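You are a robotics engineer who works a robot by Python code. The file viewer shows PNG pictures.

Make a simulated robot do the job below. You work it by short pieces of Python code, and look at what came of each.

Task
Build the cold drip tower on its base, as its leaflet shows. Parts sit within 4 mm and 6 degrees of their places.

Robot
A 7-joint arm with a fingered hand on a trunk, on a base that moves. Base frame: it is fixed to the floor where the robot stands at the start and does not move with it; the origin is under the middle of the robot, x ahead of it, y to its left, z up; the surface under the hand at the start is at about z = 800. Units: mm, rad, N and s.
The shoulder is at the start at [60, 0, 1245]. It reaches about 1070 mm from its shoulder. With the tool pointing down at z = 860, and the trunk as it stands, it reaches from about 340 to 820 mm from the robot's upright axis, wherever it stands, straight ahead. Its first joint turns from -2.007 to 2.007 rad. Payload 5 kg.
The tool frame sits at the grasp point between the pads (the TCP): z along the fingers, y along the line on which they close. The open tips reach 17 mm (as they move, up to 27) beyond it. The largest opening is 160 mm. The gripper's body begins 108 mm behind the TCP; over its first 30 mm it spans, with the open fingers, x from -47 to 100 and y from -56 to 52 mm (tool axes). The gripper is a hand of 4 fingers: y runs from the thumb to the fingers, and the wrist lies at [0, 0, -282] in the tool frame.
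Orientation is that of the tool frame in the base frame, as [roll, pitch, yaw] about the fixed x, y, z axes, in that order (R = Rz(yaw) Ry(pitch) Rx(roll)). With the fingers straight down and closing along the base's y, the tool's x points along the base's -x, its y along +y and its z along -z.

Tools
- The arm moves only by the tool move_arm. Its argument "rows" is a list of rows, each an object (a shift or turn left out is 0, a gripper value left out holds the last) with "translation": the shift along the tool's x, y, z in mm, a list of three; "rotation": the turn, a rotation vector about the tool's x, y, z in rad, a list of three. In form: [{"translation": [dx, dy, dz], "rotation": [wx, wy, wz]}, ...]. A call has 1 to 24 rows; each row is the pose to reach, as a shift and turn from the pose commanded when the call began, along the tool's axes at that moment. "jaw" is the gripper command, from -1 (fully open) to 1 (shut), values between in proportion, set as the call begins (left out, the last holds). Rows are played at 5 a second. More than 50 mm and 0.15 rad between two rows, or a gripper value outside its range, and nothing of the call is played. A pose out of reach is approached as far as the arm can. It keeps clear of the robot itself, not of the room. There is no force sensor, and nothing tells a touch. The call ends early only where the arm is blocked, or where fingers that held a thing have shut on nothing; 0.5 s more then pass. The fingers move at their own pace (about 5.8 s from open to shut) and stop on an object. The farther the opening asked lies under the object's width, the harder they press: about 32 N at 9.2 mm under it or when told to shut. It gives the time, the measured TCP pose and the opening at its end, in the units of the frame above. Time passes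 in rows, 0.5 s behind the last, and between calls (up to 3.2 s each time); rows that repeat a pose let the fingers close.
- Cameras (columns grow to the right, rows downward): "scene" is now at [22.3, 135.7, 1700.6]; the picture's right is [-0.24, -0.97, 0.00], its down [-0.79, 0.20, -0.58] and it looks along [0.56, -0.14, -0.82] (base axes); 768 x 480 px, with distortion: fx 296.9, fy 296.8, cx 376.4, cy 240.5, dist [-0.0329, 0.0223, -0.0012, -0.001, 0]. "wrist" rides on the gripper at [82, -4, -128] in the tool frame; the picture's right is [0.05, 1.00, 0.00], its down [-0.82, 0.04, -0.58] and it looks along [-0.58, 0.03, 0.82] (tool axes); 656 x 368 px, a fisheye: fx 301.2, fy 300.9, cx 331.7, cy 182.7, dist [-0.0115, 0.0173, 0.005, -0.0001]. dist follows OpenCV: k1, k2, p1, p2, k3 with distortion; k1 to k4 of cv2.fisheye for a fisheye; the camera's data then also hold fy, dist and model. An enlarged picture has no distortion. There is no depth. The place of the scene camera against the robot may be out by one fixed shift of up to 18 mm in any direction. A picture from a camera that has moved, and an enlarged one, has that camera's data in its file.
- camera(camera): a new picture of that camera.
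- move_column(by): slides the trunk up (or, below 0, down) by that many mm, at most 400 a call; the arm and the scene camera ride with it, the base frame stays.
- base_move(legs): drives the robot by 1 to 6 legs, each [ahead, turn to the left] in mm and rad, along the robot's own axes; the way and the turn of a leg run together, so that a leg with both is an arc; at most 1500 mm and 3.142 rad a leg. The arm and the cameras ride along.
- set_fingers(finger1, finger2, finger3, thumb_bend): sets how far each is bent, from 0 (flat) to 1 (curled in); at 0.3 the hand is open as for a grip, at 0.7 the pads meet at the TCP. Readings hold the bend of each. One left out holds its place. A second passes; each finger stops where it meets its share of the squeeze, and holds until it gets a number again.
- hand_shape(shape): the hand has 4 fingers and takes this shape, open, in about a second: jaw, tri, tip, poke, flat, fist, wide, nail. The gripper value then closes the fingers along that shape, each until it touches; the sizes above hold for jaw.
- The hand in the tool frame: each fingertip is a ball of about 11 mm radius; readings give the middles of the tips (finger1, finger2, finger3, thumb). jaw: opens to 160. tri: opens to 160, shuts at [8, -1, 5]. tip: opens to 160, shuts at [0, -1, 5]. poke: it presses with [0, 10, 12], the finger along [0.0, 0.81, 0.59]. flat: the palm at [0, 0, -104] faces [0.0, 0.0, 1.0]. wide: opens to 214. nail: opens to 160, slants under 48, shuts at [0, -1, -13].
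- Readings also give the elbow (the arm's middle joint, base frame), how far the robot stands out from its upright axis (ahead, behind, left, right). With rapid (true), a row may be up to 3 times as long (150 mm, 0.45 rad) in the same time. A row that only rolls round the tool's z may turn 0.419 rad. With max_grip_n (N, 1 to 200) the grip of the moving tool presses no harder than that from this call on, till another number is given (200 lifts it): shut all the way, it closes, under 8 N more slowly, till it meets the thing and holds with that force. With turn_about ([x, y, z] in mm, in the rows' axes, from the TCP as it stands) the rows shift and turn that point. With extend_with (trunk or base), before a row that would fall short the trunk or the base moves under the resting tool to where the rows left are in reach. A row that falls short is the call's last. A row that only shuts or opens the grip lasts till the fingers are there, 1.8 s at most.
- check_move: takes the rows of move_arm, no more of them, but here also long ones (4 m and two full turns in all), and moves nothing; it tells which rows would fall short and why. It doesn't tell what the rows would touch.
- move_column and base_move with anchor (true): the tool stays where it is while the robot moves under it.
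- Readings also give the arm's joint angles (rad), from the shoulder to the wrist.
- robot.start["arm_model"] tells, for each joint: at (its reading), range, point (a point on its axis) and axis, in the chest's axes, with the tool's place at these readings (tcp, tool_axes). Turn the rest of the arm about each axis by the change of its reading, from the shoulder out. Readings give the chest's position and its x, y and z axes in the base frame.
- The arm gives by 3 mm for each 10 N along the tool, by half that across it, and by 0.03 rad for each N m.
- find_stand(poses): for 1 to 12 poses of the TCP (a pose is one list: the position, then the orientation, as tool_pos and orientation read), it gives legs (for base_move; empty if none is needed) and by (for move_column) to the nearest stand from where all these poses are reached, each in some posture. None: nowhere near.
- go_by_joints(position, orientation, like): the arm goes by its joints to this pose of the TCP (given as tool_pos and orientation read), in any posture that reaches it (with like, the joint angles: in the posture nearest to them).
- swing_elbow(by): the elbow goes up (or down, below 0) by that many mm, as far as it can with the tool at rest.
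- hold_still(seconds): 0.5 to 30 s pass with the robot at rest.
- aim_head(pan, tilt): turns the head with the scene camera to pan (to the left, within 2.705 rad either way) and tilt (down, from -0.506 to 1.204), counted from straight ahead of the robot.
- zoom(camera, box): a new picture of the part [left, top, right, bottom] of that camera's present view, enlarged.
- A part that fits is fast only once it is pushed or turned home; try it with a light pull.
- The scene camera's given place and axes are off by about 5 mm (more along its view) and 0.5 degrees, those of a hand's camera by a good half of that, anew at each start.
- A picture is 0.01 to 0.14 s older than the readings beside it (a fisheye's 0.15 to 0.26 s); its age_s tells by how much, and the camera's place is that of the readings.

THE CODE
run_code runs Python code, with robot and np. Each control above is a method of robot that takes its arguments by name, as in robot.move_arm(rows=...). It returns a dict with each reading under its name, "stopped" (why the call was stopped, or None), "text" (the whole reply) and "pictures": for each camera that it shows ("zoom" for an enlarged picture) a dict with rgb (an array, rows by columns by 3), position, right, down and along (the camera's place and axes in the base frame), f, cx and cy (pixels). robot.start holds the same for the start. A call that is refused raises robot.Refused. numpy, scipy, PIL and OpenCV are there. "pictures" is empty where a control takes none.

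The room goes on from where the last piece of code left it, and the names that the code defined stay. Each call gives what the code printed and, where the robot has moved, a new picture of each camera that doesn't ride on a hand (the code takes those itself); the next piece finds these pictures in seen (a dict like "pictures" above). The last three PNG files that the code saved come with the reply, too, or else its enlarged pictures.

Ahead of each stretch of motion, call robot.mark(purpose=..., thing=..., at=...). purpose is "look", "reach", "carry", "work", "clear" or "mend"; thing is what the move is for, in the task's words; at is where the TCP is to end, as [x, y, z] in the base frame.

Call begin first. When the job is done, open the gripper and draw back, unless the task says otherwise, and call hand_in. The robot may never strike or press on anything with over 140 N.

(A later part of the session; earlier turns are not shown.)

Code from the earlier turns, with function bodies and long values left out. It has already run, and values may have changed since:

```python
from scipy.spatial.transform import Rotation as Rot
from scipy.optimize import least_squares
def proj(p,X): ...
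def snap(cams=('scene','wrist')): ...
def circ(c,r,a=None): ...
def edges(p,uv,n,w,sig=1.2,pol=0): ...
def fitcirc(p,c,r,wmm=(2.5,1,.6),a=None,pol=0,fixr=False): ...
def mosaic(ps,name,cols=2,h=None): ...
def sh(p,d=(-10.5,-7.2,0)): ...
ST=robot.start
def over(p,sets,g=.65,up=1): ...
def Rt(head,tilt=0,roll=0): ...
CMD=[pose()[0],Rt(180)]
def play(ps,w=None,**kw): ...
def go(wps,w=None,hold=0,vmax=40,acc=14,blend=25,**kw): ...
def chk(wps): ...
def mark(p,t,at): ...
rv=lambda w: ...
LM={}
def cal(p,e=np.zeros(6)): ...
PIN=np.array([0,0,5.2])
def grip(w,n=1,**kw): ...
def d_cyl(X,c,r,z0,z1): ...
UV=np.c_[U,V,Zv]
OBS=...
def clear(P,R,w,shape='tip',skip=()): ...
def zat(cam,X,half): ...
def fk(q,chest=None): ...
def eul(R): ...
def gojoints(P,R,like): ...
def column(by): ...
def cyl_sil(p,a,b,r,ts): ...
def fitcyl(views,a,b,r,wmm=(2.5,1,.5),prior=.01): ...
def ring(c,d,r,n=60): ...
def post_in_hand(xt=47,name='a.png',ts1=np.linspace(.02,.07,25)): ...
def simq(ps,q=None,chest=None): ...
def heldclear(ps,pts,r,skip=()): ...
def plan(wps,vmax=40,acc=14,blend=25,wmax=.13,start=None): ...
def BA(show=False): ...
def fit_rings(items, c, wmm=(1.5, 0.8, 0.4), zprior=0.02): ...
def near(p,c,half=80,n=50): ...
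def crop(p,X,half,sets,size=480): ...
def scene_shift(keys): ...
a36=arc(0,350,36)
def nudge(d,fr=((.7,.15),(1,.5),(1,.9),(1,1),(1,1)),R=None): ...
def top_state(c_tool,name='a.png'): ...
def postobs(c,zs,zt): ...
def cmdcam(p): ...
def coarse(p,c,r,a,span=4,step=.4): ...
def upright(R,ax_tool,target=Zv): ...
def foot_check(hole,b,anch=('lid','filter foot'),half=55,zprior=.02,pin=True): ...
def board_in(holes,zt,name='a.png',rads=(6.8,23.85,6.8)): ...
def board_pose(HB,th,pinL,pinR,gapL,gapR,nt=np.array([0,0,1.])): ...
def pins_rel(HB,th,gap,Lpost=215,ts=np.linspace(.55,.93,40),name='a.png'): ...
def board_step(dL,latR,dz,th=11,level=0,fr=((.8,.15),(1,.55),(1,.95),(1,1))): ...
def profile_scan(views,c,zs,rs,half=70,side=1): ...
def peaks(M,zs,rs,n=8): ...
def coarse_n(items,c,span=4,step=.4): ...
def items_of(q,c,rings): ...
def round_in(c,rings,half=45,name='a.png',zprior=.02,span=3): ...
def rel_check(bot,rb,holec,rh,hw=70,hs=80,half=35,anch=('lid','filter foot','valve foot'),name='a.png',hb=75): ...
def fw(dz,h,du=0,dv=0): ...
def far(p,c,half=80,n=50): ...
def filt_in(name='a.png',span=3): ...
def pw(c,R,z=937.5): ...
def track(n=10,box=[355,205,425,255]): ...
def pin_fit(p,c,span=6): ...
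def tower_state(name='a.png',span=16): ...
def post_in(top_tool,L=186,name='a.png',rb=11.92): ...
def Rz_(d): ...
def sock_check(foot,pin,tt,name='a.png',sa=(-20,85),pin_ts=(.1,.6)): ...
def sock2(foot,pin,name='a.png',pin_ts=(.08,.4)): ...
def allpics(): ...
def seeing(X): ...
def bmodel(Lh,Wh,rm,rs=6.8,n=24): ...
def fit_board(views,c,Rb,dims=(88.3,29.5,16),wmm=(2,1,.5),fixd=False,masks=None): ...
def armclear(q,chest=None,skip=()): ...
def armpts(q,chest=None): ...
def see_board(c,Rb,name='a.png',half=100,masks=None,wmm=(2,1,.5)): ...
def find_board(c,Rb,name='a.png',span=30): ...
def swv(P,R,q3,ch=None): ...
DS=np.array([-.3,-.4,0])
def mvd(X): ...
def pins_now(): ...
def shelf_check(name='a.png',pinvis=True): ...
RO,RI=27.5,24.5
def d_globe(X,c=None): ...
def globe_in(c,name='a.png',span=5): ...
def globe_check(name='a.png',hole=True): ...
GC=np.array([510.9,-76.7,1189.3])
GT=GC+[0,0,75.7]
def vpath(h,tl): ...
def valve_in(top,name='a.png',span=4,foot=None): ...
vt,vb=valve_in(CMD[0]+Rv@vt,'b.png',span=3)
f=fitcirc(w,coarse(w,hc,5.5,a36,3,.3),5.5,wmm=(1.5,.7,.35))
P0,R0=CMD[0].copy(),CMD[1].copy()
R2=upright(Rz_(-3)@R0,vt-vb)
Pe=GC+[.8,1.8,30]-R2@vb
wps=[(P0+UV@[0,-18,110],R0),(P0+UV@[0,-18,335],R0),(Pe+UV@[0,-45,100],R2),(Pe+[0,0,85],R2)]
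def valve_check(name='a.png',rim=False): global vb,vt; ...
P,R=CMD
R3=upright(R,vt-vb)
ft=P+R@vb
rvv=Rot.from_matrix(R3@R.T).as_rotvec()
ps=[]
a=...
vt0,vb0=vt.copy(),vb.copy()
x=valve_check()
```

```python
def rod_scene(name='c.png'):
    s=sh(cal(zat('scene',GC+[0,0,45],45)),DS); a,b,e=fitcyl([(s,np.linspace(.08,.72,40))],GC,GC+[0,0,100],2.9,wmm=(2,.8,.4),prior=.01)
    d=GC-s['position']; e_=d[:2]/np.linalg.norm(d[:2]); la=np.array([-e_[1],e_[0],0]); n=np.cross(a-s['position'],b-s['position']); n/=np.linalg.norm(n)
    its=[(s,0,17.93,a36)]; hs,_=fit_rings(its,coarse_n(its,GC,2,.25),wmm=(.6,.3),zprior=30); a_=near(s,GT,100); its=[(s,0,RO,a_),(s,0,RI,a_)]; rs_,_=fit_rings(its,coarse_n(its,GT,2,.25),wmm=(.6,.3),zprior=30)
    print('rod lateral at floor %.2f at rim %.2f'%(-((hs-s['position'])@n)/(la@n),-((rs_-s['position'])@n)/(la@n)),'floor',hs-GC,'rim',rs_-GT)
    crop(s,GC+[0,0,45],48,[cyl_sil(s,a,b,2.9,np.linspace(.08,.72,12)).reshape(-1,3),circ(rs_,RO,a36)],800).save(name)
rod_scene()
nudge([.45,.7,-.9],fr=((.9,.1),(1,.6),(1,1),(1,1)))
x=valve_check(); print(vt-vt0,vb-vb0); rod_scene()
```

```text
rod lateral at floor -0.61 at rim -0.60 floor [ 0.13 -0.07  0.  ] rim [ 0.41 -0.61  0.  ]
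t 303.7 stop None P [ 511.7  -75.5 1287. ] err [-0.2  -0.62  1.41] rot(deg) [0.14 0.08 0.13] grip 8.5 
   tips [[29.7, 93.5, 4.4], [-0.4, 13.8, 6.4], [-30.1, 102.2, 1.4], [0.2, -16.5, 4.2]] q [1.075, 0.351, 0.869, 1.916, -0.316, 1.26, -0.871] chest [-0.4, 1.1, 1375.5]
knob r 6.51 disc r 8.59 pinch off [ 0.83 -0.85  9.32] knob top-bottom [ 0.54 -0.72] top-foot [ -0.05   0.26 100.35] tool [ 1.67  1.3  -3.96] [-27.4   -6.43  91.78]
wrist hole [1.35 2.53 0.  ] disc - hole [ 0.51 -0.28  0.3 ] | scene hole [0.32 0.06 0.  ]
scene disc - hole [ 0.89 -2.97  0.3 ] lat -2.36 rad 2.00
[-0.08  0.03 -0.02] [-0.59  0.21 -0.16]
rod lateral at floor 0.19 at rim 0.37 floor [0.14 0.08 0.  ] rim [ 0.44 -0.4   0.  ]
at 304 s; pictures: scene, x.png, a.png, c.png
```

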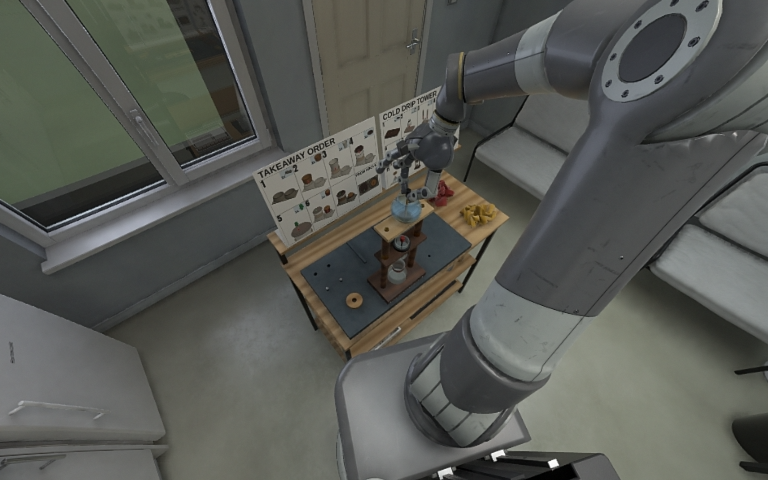

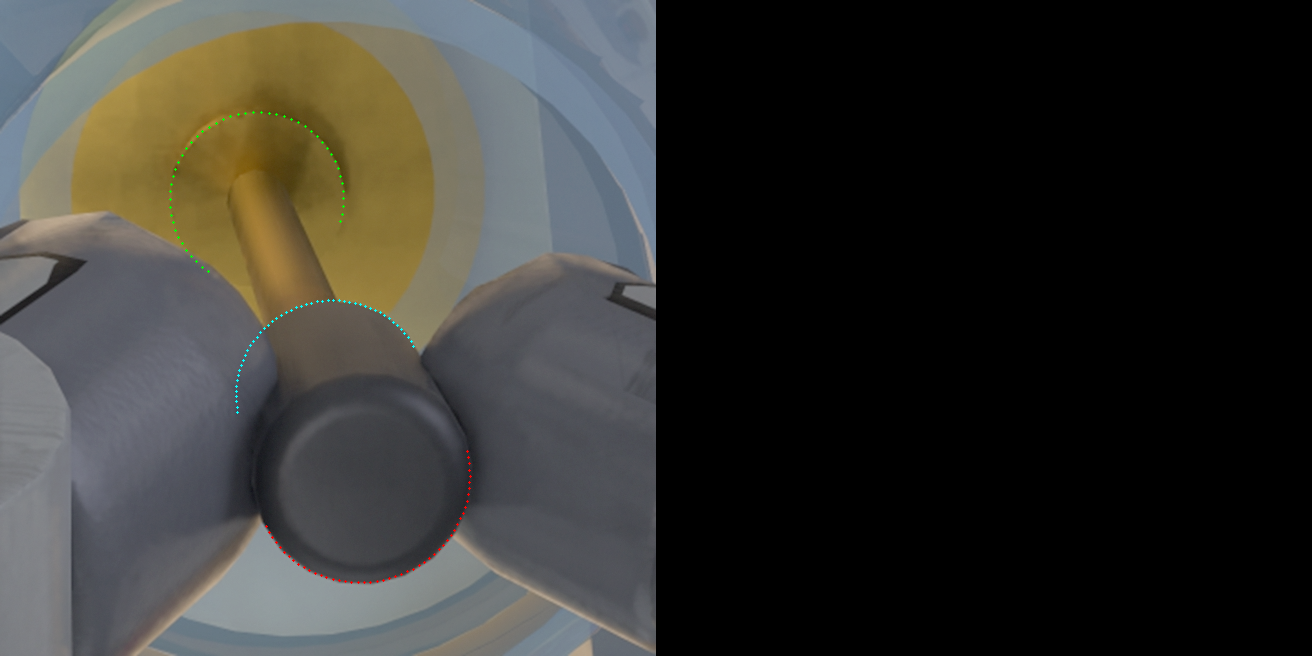

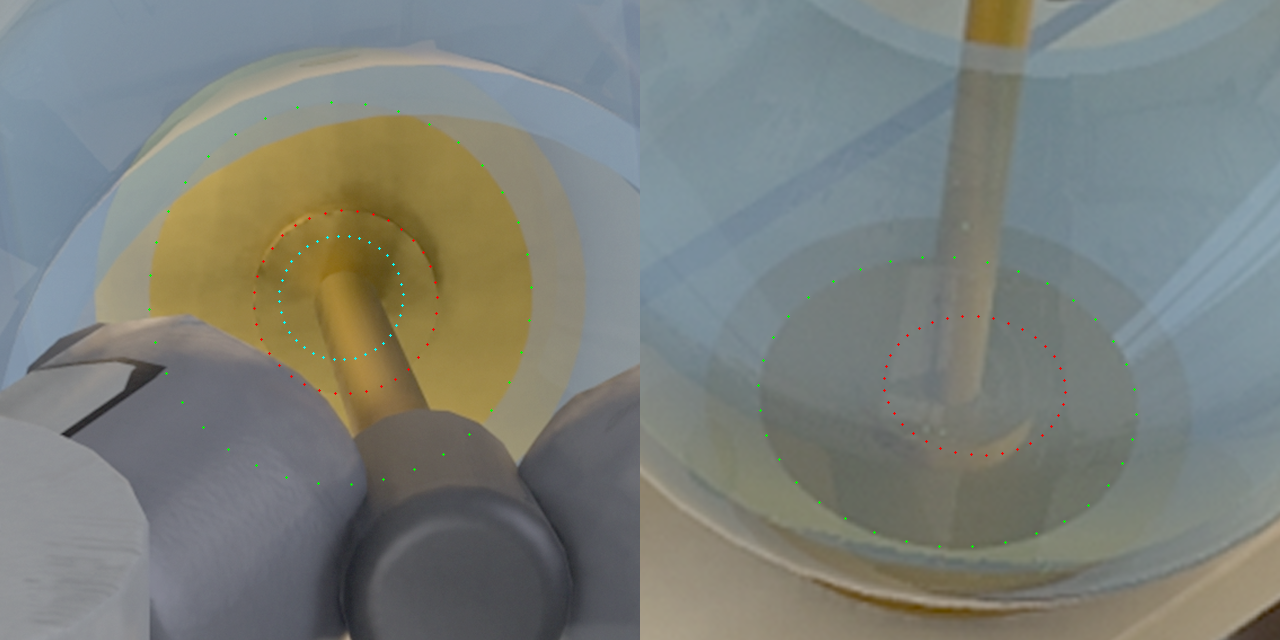

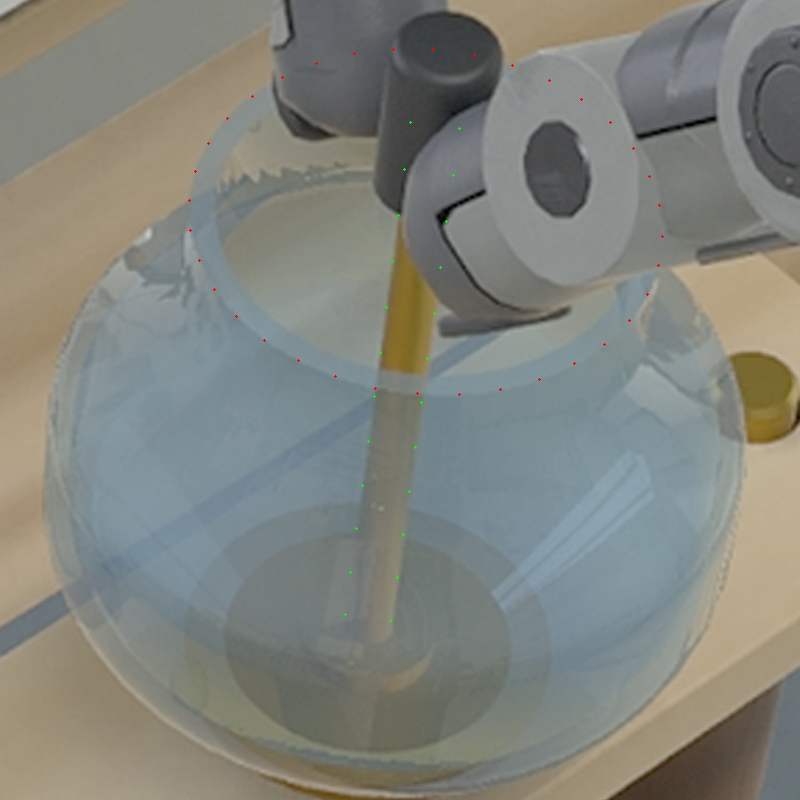

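```python
mark('clear','valve rod',CMD[0]+[0,0,45])
grip(22,n=2)
x=valve_check(); print(vt-vt0,vb-vb0); rod_scene()
KT=GC+[0,0,102.3]; OBS['valve2']=lambda X:d_cyl(X,KT,6.6,1190,KT[2])
LC=np.array(LM['lid'],float); s=sh(cal(zat('scene',LC,42)),DS)
zs=np.arange(822,844,.5); rs=np.arange(18,34,.25); M=profile_scan([s],LC,zs,rs); print(peaks(M,zs,rs,6))
a=far(s,LC,100); f=fitcirc(s,LC-[0,0,1],31,a=a,wmm=(1.5,.7,.4)); print(f['c'],f['r'])
crop(s,LC-[0,0,8],40,[circ(f['c'],f['r'],a36),circ(LC-[0,0,12],f['r'],a36),circ(LC-[0,0,18.5],8.4,a36)],700).save('b.png')
```

```text
t 305.0 stop None P [ 512.1  -75.2 1285. ] err [ 0.2  -0.32 -0.59] rot(deg) [0.14 0.08 0.13] grip 21.9 
   tips [[30.0, 121.7, -12.9], [0.4, 21.5, 7.3], [-30.1, 120.5, -11.9], [-0.6, -22.5, 4.5]] q [1.075, 0.351, 0.867, 1.916, -0.316, 1.257, -0.869] chest [-0.2, 1.1, 1375.5]
knob r 6.61 disc r 8.65 pinch off [-1.14 -2.5   9.32] knob top-bottom [ 0.48 -0.97] top-foot [ -0.57  -0.59 100.35] tool [ 0.68 -1.02 -4.44] [-27.74  -8.02  91.55]
wrist hole [0.   1.91 0.  ] disc - hole [ 0.42 -0.46  0.3 ] | scene hole [-1.06 -0.68  0.  ]
scene disc - hole [ 1.19 -2.68  0.3 ] lat -1.99 rad 2.16
[-1.07 -2.29 -0.51] [-0.93 -1.38 -0.39]
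rod lateral at floor 0.10 at rim 0.59 floor [-1.42 -0.66  0.  ] rim [-1.78 -1.54  0.  ]
[(841.5, 29.25, 1.11), (832.0, 29.25, 0.65), (830.0, 30.75, 0.56), (843.5, 18.0, 0.11), (832.0, 18.5, 0.1), (840.5, 20.0, 0.07)]
Traceback (most recent call last):
  File "code179", line 7, in <module>
    a=far(s,LC,100); f=fitcirc(s,LC-[0,0,1],31,a=a,wmm=(1.5,.7,.4)); print(f['c'],f['r'])
                       ~~~~~~~^^^^^^^^^^^^^^^^^^^^^^^^^^^^^^^^^^^^^
  File "code6", line 39, in fitcirc
    f=least_squares(lambda x:np.hypot(Q[:,0]-x[0],Q[:,1]-x[1])-(r if fixr else x[2]),[c[0],c[1],r],loss='cauchy',f_scale=max(.1,w/6))
  File "code6", line 39, in <lambda>
    f=least_squares(lambda x:np.hypot(Q[:,0]-x[0],Q[:,1]-x[1])-(r if fixr else x[2]),[c[0],c[1],r],loss='cauchy',f_scale=max(.1,w/6))
                                      ~^^^^^
IndexError: too many indices for array: array is 1-dimensional, but 2 were indexed
at 305 s; pictures: scene, x.png, a.png, c.png
```

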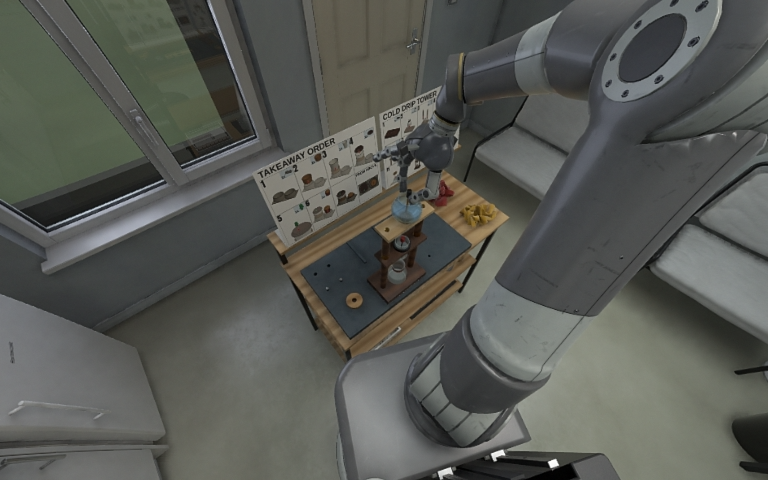

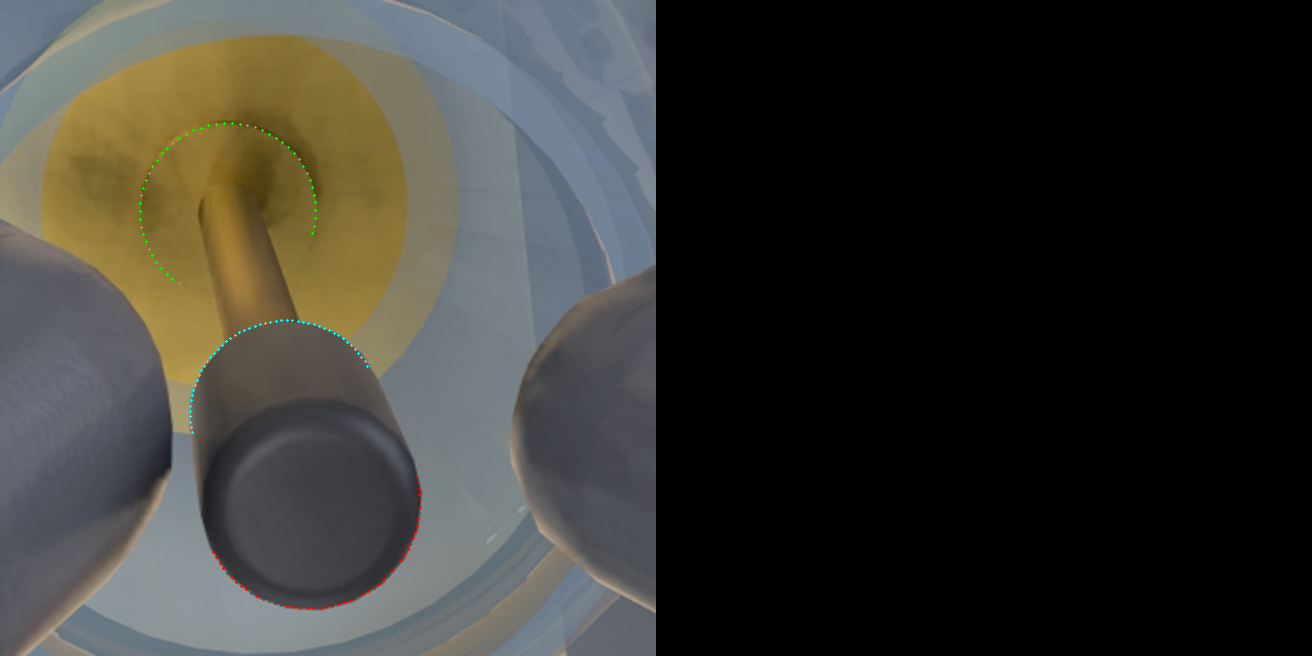

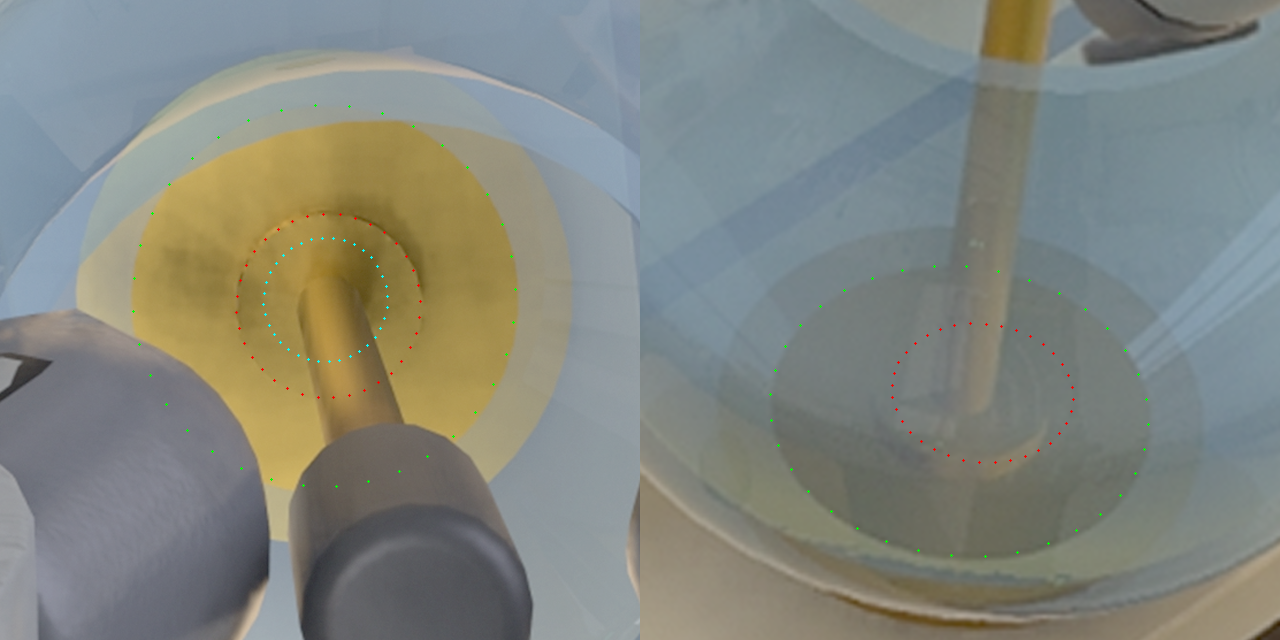

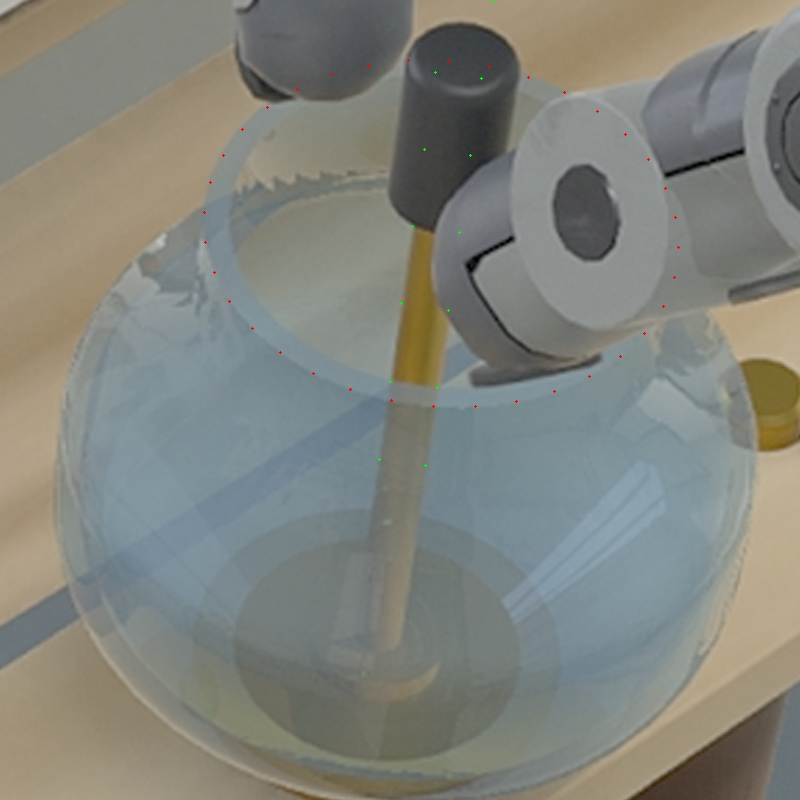

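```python
P0,R0=CMD[0].copy(),CMD[1].copy(); yy=R0[:,1]*[1,1,0]
play([(P0+yy*a+[0,0,b],R0) for a,b in ((.6,.5),(1.2,1.5),(1.5,3.5),(1.5,7),(1.2,13),(1,22),(1,33),(1,42),(1,46),(1,46))])
snap(); rod_scene(); pins_now()
s=sh(cal(zat('scene',LC,42)),DS); a=far(s,LC,100); f=fitcirc(s,LC-[0,0,.5],29.3,a=a,wmm=(1.5,.7,.4)); print(f['c'],f['r'])
crop(s,LC-[0,0,8],40,[circ(f['c'],f['r'],a36),circ(LC-[0,0,10],f['r'],a36),circ(LC-[0,0,18.5],8.4,a36)],700).save('b.png')
```

```text
t 307.2 stop None P [ 514.2  -75.1 1330. ] err [ 1.34 -0.48 -1.59] rot(deg) [0.14 0.08 0.13] grip 21.9 
   tips [[30.2, 124.6, -16.1], [0.4, 21.5, 7.3], [-30.3, 125.1, -15.7], [-0.6, -22.5, 4.5]] q [1.093, 0.288, 0.883, 1.855, -0.316, 1.389, -0.927] chest [-0.4, 1.3, 1375.5]
rod lateral at floor 0.11 at rim 0.39 floor [ 0.05 -0.12  0.  ] rim [ 0.31 -0.65  0.  ]
pins moved [[-3.2  1.1  0. ]
 [-4.1  1.   0. ]]
[457.41  98.53 841.37] 29.03178766957051
at 307 s; pictures: scene, c.png, b.png
```

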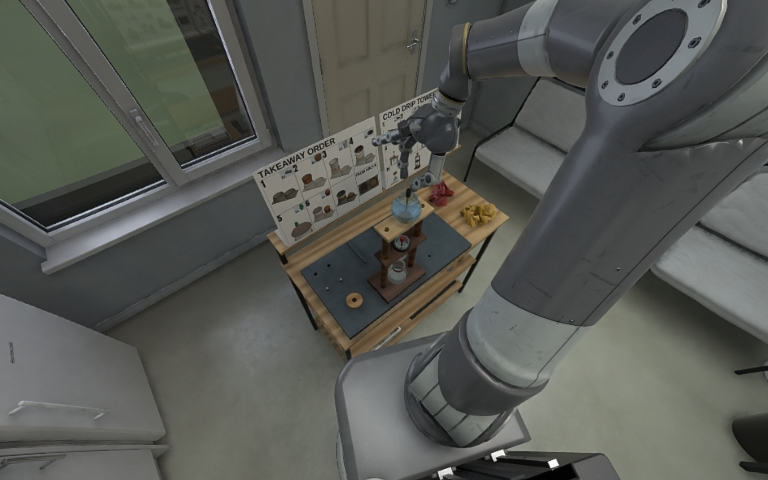

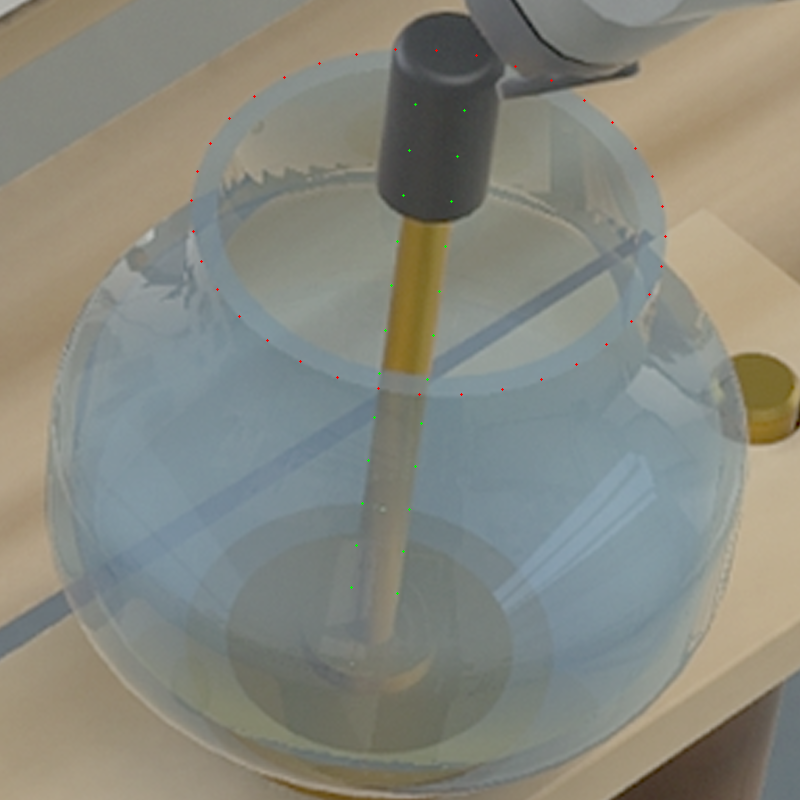

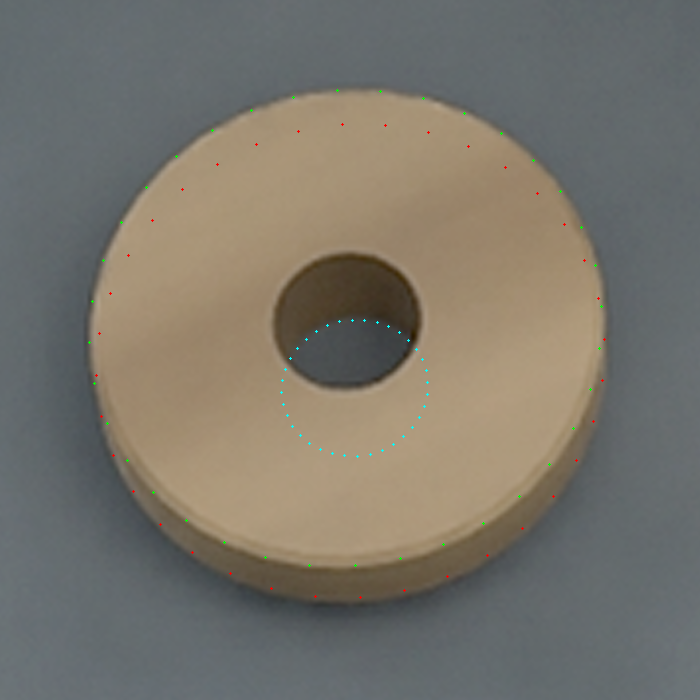

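```python
P0,R0=CMD[0].copy(),CMD[1].copy()
def lpath(h,tl):
    R=Rt(h,tl,-1.4); P=np.r_[LC[:2],839.2]-R@PIN
    return [(P0+UV@[0,60,14],Rt(105+(h-105)*.2,-15,-3)),(P+UV@[0,55,470],Rt(h-8,tl,-1.4)),(P+UV@[0,45,330],R),(P+UV@[0,30,130],R),(P+[0,0,55],R),(P+[0,0,28],R)],P,R
for h,tl in ((150,-8),(170,-12),(185,-12),(200,-12),(215,-12)):
    wps,P,R=lpath(h,tl); ps=plan(wps,vmax=42,acc=12,blend=40,wmax=.14)+[(P,R)]; Q=simq(ps); fine=plan(wps,vmax=10,acc=10,blend=40,wmax=.04)+[(P,R)]
    print(h,tl,len(ps),min(clear(*p,72,'tip',('foam',)) for p in fine[3:]),min(armclear(q_[:7]) for q_ in Q),Q[-1].round(2),np.round(fk(Q[-1,:7])[2][3]),'maxstep',np.abs(np.diff(Q[:,:7],axis=0)).max().round(2),Q[:,7].max().round(2))
```

```text
150 -8 22 (-0.6, 'shelf2') (0.1, 'shelf2') [ 0.14  1.15  0.31  1.95 -0.94  0.29 -0.25  0.  ] [ 427.  -37. 1498.] maxstep 0.11 0.0
170 -12 24 (9.0, 'shelf2') (-4.6, 'shelf2') [ 0.23  1.22  0.44  1.86 -1.03  0.55 -0.69  0.  ] [ 429.  -69. 1475.] maxstep 0.1 0.0
185 -12 25 (15.4, 'sL') (4.5, 'shelf2') [ 0.24  1.24  0.48  1.85 -1.15  0.64 -0.88  0.  ] [ 431.  -69. 1468.] maxstep 0.09 0.0
200 -12 27 (15.8, 'base') (15.0, 'shelf2') [ 0.23  1.26  0.52  1.84 -1.27  0.72 -1.05  0.  ] [ 433.  -66. 1462.] maxstep 0.09 0.0
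215 -12 29 (17.9, 'base') (24.4, 'shelf2') [ 0.23  1.27  0.55  1.85 -1.39  0.79 -1.22  0.  ] [ 434.  -64. 1457.] maxstep 0.09 0.0
at 307 s; pictures: none, as the robot has not moved
```

```python
qup=swv(P0,R0,0.0); print(qup.round(2),fk(qup)[2][3],ST['elbow'])
def lpath(h,tl):
    R=Rt(h,tl,-1.4); P=np.r_[LC[:2],839.2]-R@PIN
    return [(P0+UV@[0,60,14],Rt(105+(h-105)*.2,-17+(tl+17)*.2,-3.5)),(P+UV@[0,55,470],Rt(h,tl,-1.4)),(P+UV@[0,45,330],R),(P+UV@[0,25,130],R),(P+[0,0,55],R),(P+[0,0,28],R)],P,R
for h,tl in ((105,0),(105,6),(105,12),(105,18),(90,12),(200,-12),(240,-12)):
    wps,P,R=lpath(h,tl); ps=plan(wps,vmax=42,acc=12,blend=40,wmax=.14)+[(P,R)]; fine=plan(wps,vmax=10,acc=10,blend=40,wmax=.04)+[(P,R)]
    print(h,tl,len(ps),min(clear(*p,72,'tip',('foam',)) for p in fine[3:]),end=' ')
    for q0 in (None,qup):
        Q=simq(ps,q0); print(min(armclear(q_[:7]) for q_ in Q),Q[-1,:7].round(2),np.abs(np.diff(Q[:,:7],axis=0)).max().round(2),end=' ')
    print()
```

```text
[ 0.34  0.2   0.    1.85 -0.11  1.44 -1.15] [ 167.73  -36.68 1747.15] [148.9, -105.6, 1739.4]
105 0 22 (35.3, 'shelf2') (43.5, 'shelf2') [-0.29  1.09 -0.05  2.05 -1.15 -0.06  1.19] 0.21 (43.5, 'shelf2') [-0.25  1.09 -0.01  2.05 -0.34 -0.02  0.33] 0.18 
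105 6 22 (49.7, 'base') (60.7, 'shelf2') [ 0.02  1.15  0.33  2.04 -1.85  0.47  1.47] 0.24 (72.9, 'shelf2') [-0.44  1.1  -0.13  2.04 -0.62 -0.02  0.75] 0.21 
105 12 22 (53.3, 'base') (77.6, 'shelf2') [ 0.03  1.19  0.41  2.03 -1.91  0.69  1.42] 0.29 (102.5, 'shelf2') [-0.59  1.13 -0.2   2.03 -0.97  0.04  1.19] 0.23 
105 18 22 (54.6, 'base') (94.4, 'shelf2') [ 0.    1.23  0.46  2.   -1.94  0.87  1.39] 0.34 (131.9, 'shelf2') [-0.52  1.13 -0.06  2.   -1.42  0.3   1.5 ] 0.25 
90 12 22 (29.8, 'base') (77.2, 'shelf2') [ 0.02  1.19  0.41  1.98 -1.74  0.68  1.53] 0.33 (100.3, 'shelf2') [-0.46  1.12 -0.08  1.98 -0.92  0.19  1.25] 0.27 
200 -12 28 (15.8, 'base') (14.8, 'shelf2') [ 0.23  1.26  0.52  1.84 -1.28  0.72 -1.05] 0.1 (46.1, 'shelf2') [-0.11  1.15  0.14  1.84 -0.48  0.45 -1.5 ] 0.12 
240 -12 33 (26.9, 'base') (36.7, 'shelf2') [ 0.22  1.29  0.59  1.88 -1.6   0.87 -1.49] 0.09 (80.8, 'shelf2') [-0.22  1.14  0.12  1.88 -0.79  0.44 -1.79] 0.12
at 307 s; pictures: none, as the robot has not moved
```

```python
wps,Pl,Rl=lpath(105,7); ps=plan(wps,vmax=42,acc=12,blend=40,wmax=.14); chk(wps)
mark('reach','lid',Pl)
r=play(ps,w=72,max_grip_n=16); print(r['elbow'],armclear(np.array(r['joint angles'])))
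RL=29.15
def lid_in(c,name='a.png',span=4):
    snap(); P,R=CMD; p=cmdcam(zat('wrist',c,44)); h=fitcirc(p,coarse(p,c,8.4,a36,span,.25),8.4,wmm=(.7,.35)); c=h['c']
    its=[(p,0,8.4,a36),(p,-1,RL,far(p,c,65)),(p,-10.8,RL,near(p,c,65))]; x,e=fit_rings(its,c,wmm=(1.2,.6,.35),zprior=.02)
    print('hole r %.2f'%h['r'],'pinch off',x-P-R@PIN,'at given z',c-P-R@PIN,'tool',(x-P)@R,round(e,2))
    mosaic([over(p,[circ(x+[0,0,dz],r_,a) for _,dz,r_,a in its])],name); return (x-P)@R
lt=lid_in(LC)
```

```text
every row is in reach
fingertips at the last pose, as now bent (base frame): [[570.0, 162.0, 887.0], [479.0, 104.0, 866.0], [585.0, 104.0, 894.0], [436.0, 92.0, 868.0]]
t 311.7 stop None P [458.4  99.  872.4] err [ 1.06 -0.01  0.04] rot(deg) [ 0.16  0.1  -0.04] grip 71.8 
   tips [[30.2, 124.6, -16.1], [0.2, 47.3, 7.3], [-30.3, 125.1, -15.7], [0.6, -49.3, 4.0]] q [0.058, 1.086, 0.386, 2.086, -1.785, 0.529, 1.379] chest [-0.9, 0.3, 1374.4]
[417.2, -5.6, 1521.7] (70.2, 'shelf2')
hole r 8.44 pinch off [  0.2    0.83 -25.02] at given z [  0.24   0.59 -25.33] tool [ 3.79 -0.21 29.94] 0.03
at 312 s; pictures: scene, a.png
```

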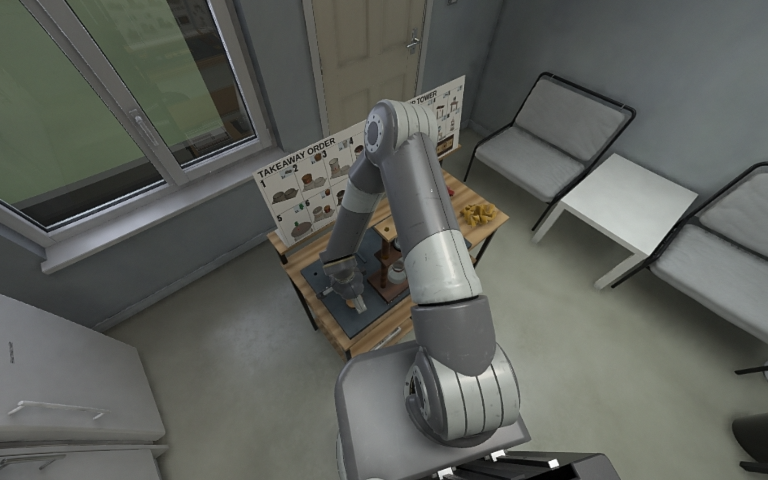

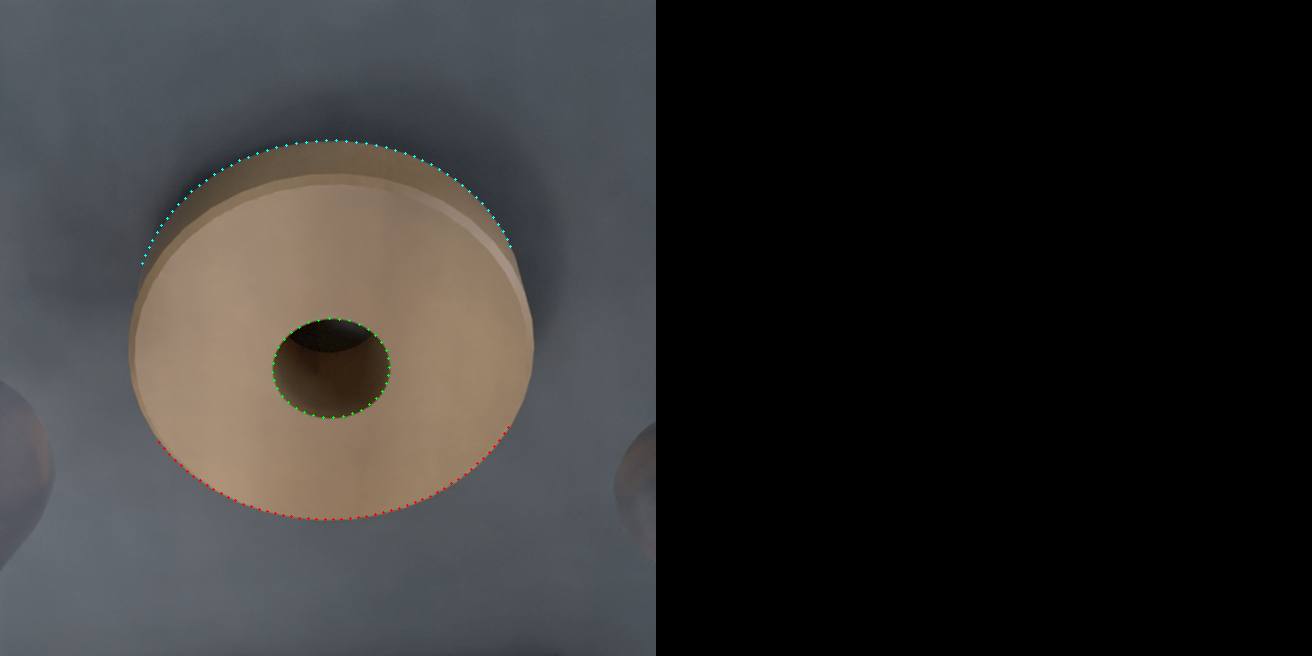

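```python
nudge([.25,.75,-28.6],fr=((.6,.12),(1,.4),(1,.7),(1,.92),(1,.99),(1,1)))
lt=lid_in(LC+[.2,.8,0])
```

```text
t 313.2 stop None P [458.1  99.2 842.6] err [ 0.51 -0.56 -1.16] rot(deg) [ 0.16  0.1  -0.04] grip 71.8 
   tips [[30.2, 124.6, -16.1], [0.2, 47.3, 7.3], [-30.3, 125.1, -15.7], [0.6, -49.3, 4.0]] q [0.04, 1.157, 0.365, 2.039, -1.854, 0.525, 1.438] chest [-1.0, 0.2, 1374.5]
hole r 8.42 pinch off [-0.39 -0.01  3.41] at given z [-0.36 -0.14  3.27] tool [-0.32 -0.29  1.8 ] 0.03
at 313 s; pictures: scene, a.png
```

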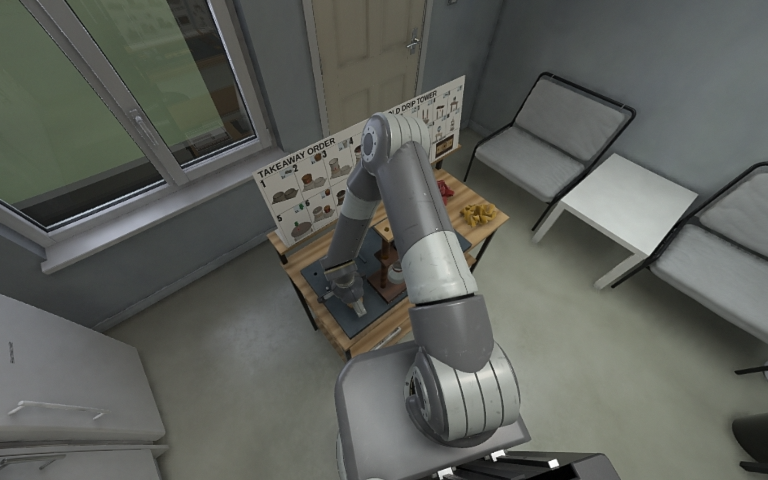

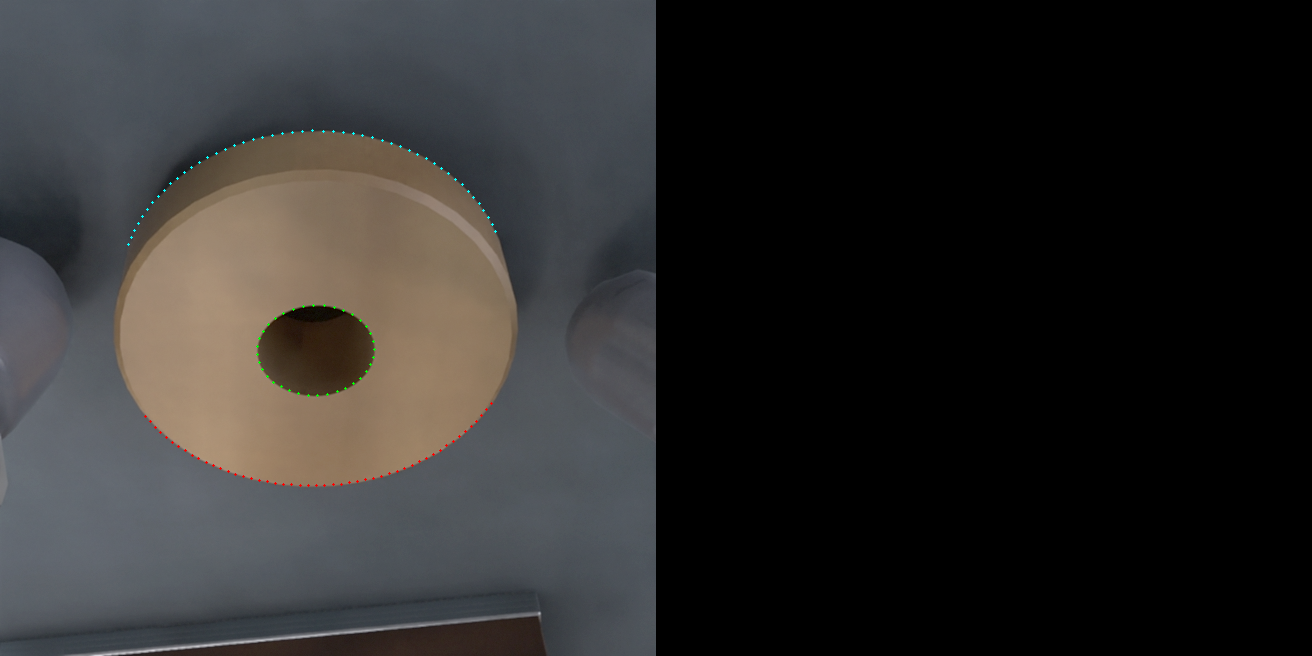

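```python
def lid_pose(c,Rn,name='a.png',wmm=(2,1,.5,.3)):
    snap(); P,R=CMD; p=cmdcam(zat('wrist',c,42)); rings=[(0,8.42,a36),(-1,RL,far(p,c,62)),(-10.8,RL,near(p,c,58))]
    M=np.vstack([circ([0,0,dz],r_,a) for dz,r_,a in rings]); M2=np.vstack([circ([0,0,dz],r_,a+.1/r_) for dz,r_,a in rings]); x=np.r_[c,0,0]
    T=lambda y:rv(np.r_[y[3:],0])@Rn
    for w in wmm:
        uv=proj(p,x[:3]+M@T(x).T); t=proj(p,x[:3]+M2@T(x).T)-uv; sc=np.median(np.linalg.norm(t,axis=1))/.1; n=np.c_[t[:,1],-t[:,0]]; n/=np.linalg.norm(n,axis=1)[:,None]
        E,g,ok=edges(p,uv,n,max(w*sc,2)); f=least_squares(lambda y:((proj(p,y[:3]+M[ok]@T(y).T)-E[ok])*n[ok]).sum(1)/sc,x,loss='cauchy',f_scale=max(.1,w/5)); x=f.x
    print('lid in tool',(x[:3]-P)@R,'axis lean deg',np.degrees(T(x)[:2,2]),'world',x[:3],round(np.median(np.abs(f.fun)),3))
    mosaic([over(p,[x[:3]+M@T(x).T])],name); return (x[:3]-P)@R,R.T@T(x)
lt0,lR0=lid_pose(CMD[0]+CMD[1]@lt,np.eye(3))
play([(CMD[0]+[-.2,0,-.3],Rl)]*5,w=49,max_grip_n=15)
lt,lR=lid_pose(CMD[0]+CMD[1]@lt0,np.eye(3),'b.png')
assert 51<ST['grip_width']<59
mark('carry','lid',GT+[0,0,12])
P0=CMD[0].copy()
play([(P0+UV@[0,a,b],Rl) for a,b in ((0,5),(1,15),(3,28),(6,40),(8,48),(9,51.9),(9,52))])
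lt,lR=lid_pose(CMD[0]+CMD[1]@lt,CMD[1]@lR)
```

```text
lid in tool [-0.41 -0.29  1.93] axis lean deg [-0.31  0.08] world [457.52  99.08 841.88] 0.036
t 314.7 stop None P [458.3  99.4 842.3] err [ 0.91 -0.36 -1.16] rot(deg) [ 0.16  0.1  -0.04] grip 53.4 
   tips [[30.0, 97.8, 3.5], [-0.1, 36.3, 5.8], [-30.4, 99.3, 3.6], [0.4, -38.4, 4.2]] q [0.04, 1.159, 0.365, 2.037, -1.854, 0.525, 1.44] chest [-0.9, 0.3, 1374.5]
lid in tool [-0.78  0.05  1.56] axis lean deg [-0.22  0.08] world [457.72  98.85 842.01] 0.035
t 316.2 stop None P [453.1 109.5 895.4] err [-0.45  1.6  -0.06] rot(deg) [ 0.17  0.05 -0.03] grip 53.4 
   tips [[30.0, 95.3, 5.1], [-0.1, 36.3, 5.8], [-30.2, 95.1, 4.4], [0.4, -38.4, 4.2]] q [0.054, 1.03, 0.414, 2.124, -1.73, 0.543, 1.349] chest [-1.0, 0.3, 1374.5]
lid in tool [-0.82  0.11  1.62] axis lean deg [-0.06  0.23] world [453.95 106.96 893.96] 0.036
at 316 s; pictures: scene, b.png, a.png
```

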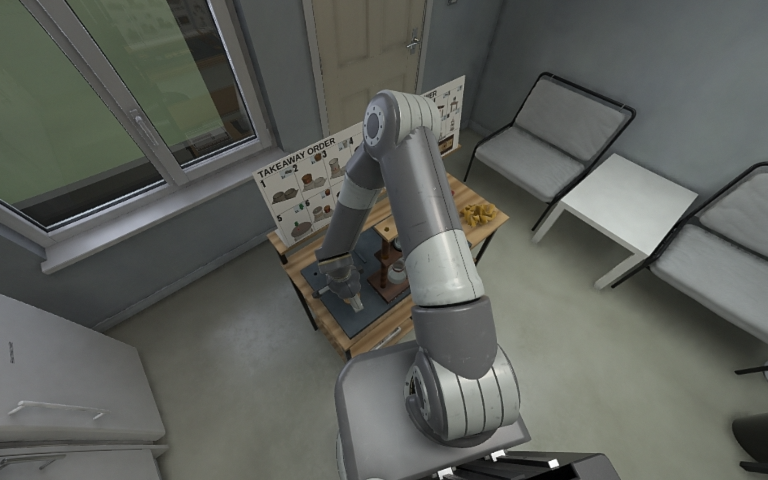

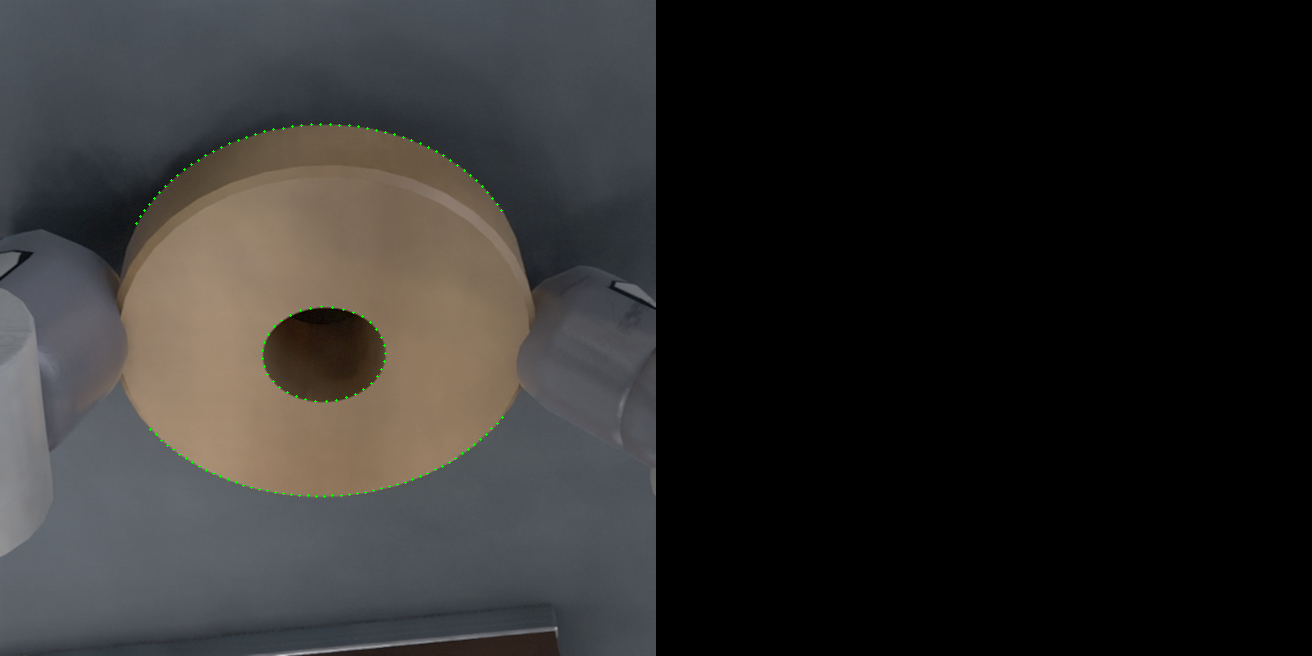

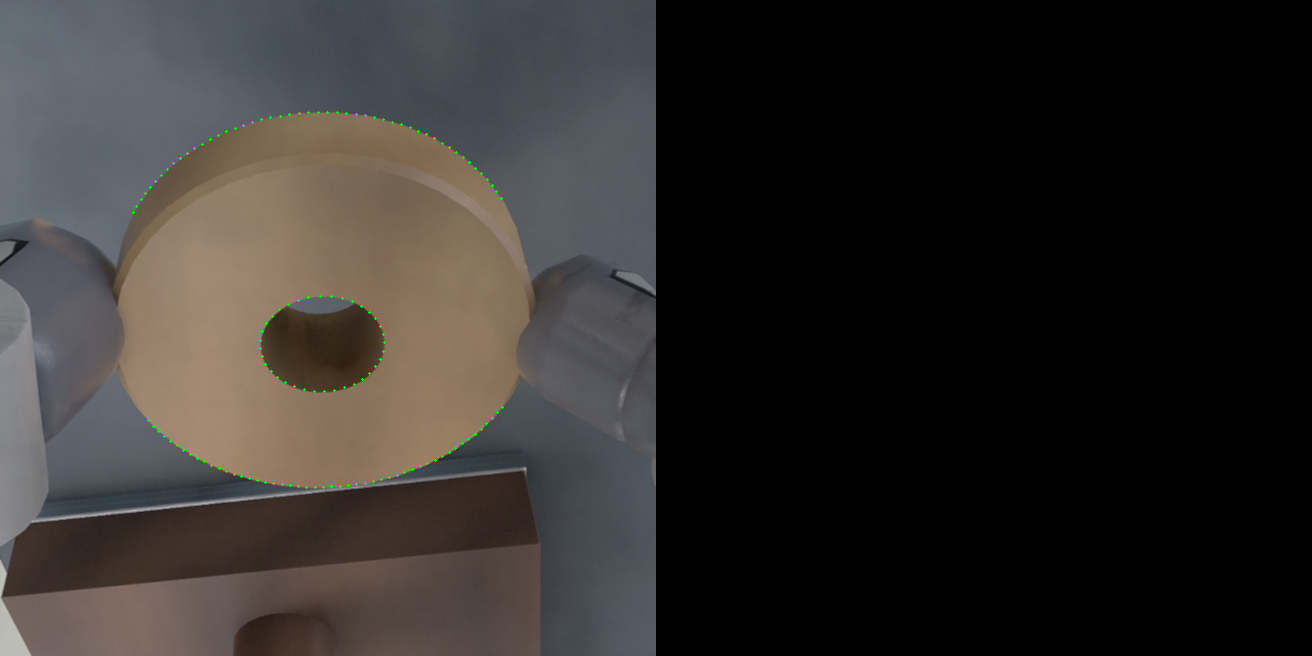

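```python
P0,R0=CMD[0].copy(),CMD[1].copy(); R2=R0
Pe=KT+[1.0,1.6,18.5+12]-R2@lt
wps=[(P0+UV@[0,25,110],R0),(P0+UV@[0,25,350],R0),(Pe+UV@[5,70,22],R2),(Pe+[0,0,18],R2),(Pe,R2)]
ps=plan(wps,vmax=38,acc=7,blend=45); Q=simq(ps); fine=plan(wps,vmax=6,acc=6,blend=45)
lp=np.array([lt+lR@[20*np.cos(a),20*np.sin(a),-9] for a in a36[::3]])
cs=(heldclear(fine,lp,10,('foam',)),min(clear(*p,54,'tip') for p in fine),min(armclear(q_[:7]) for q_ in Q)); print(len(ps),cs,Q[-1].round(2),Q[:,7].max()); chk(wps)
assert min(cs)[0]>12
r=play(ps)
lt,lR=lid_pose(CMD[0]+CMD[1]@lt,CMD[1]@lR,'b.png')
L=CMD[0]+CMD[1]@lt; m=(L+GT)/2; w=cmdcam(zat('wrist',m,48)); s=sh(cal(zat('scene',m,48)),DS)
mosaic([crop(p,m,46,[circ(L-[0,0,10.8],RL,a36),circ(GT,RO,a36),circ(KT-[0,0,21],6.5,a36),circ(L,8.4,a36)],700) for p in (w,s)],'a.png')
```

```text
23 ((14.5, 'valve2'), (29.2, 'valve2'), (87.1, 'shelf2')) [ 1.1   0.19  1.1   1.98 -0.66  1.23 -0.46  0.  ] 0.008861608934182641
every row is in reach
fingertips at the last pose, as now bent (base frame): [[596.0, -22.0, 1317.0], [547.0, -66.0, 1318.0], [611.0, -79.0, 1326.0], [474.0, -85.0, 1319.0]]
t 320.9 stop None P [ 512.7  -75.2 1322.4] err [ 1.2  -1.04 -1.2 ] rot(deg) [0.14 0.16 0.01] grip 53.3 
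   tips [[30.0, 95.3, 5.1], [-0.1, 36.3, 5.8], [-30.2, 95.1, 4.4], [0.4, -38.4, 4.2]] q [1.107, 0.19, 1.101, 1.977, -0.661, 1.229, -0.457] chest [1.1, -0.5, 1375.1]
lid in tool [-0.98  0.13  1.98] axis lean deg [-0.24  0.25] world [ 511.98  -75.28 1321.76] 0.03
at 321 s; pictures: scene, b.png, a.png
```

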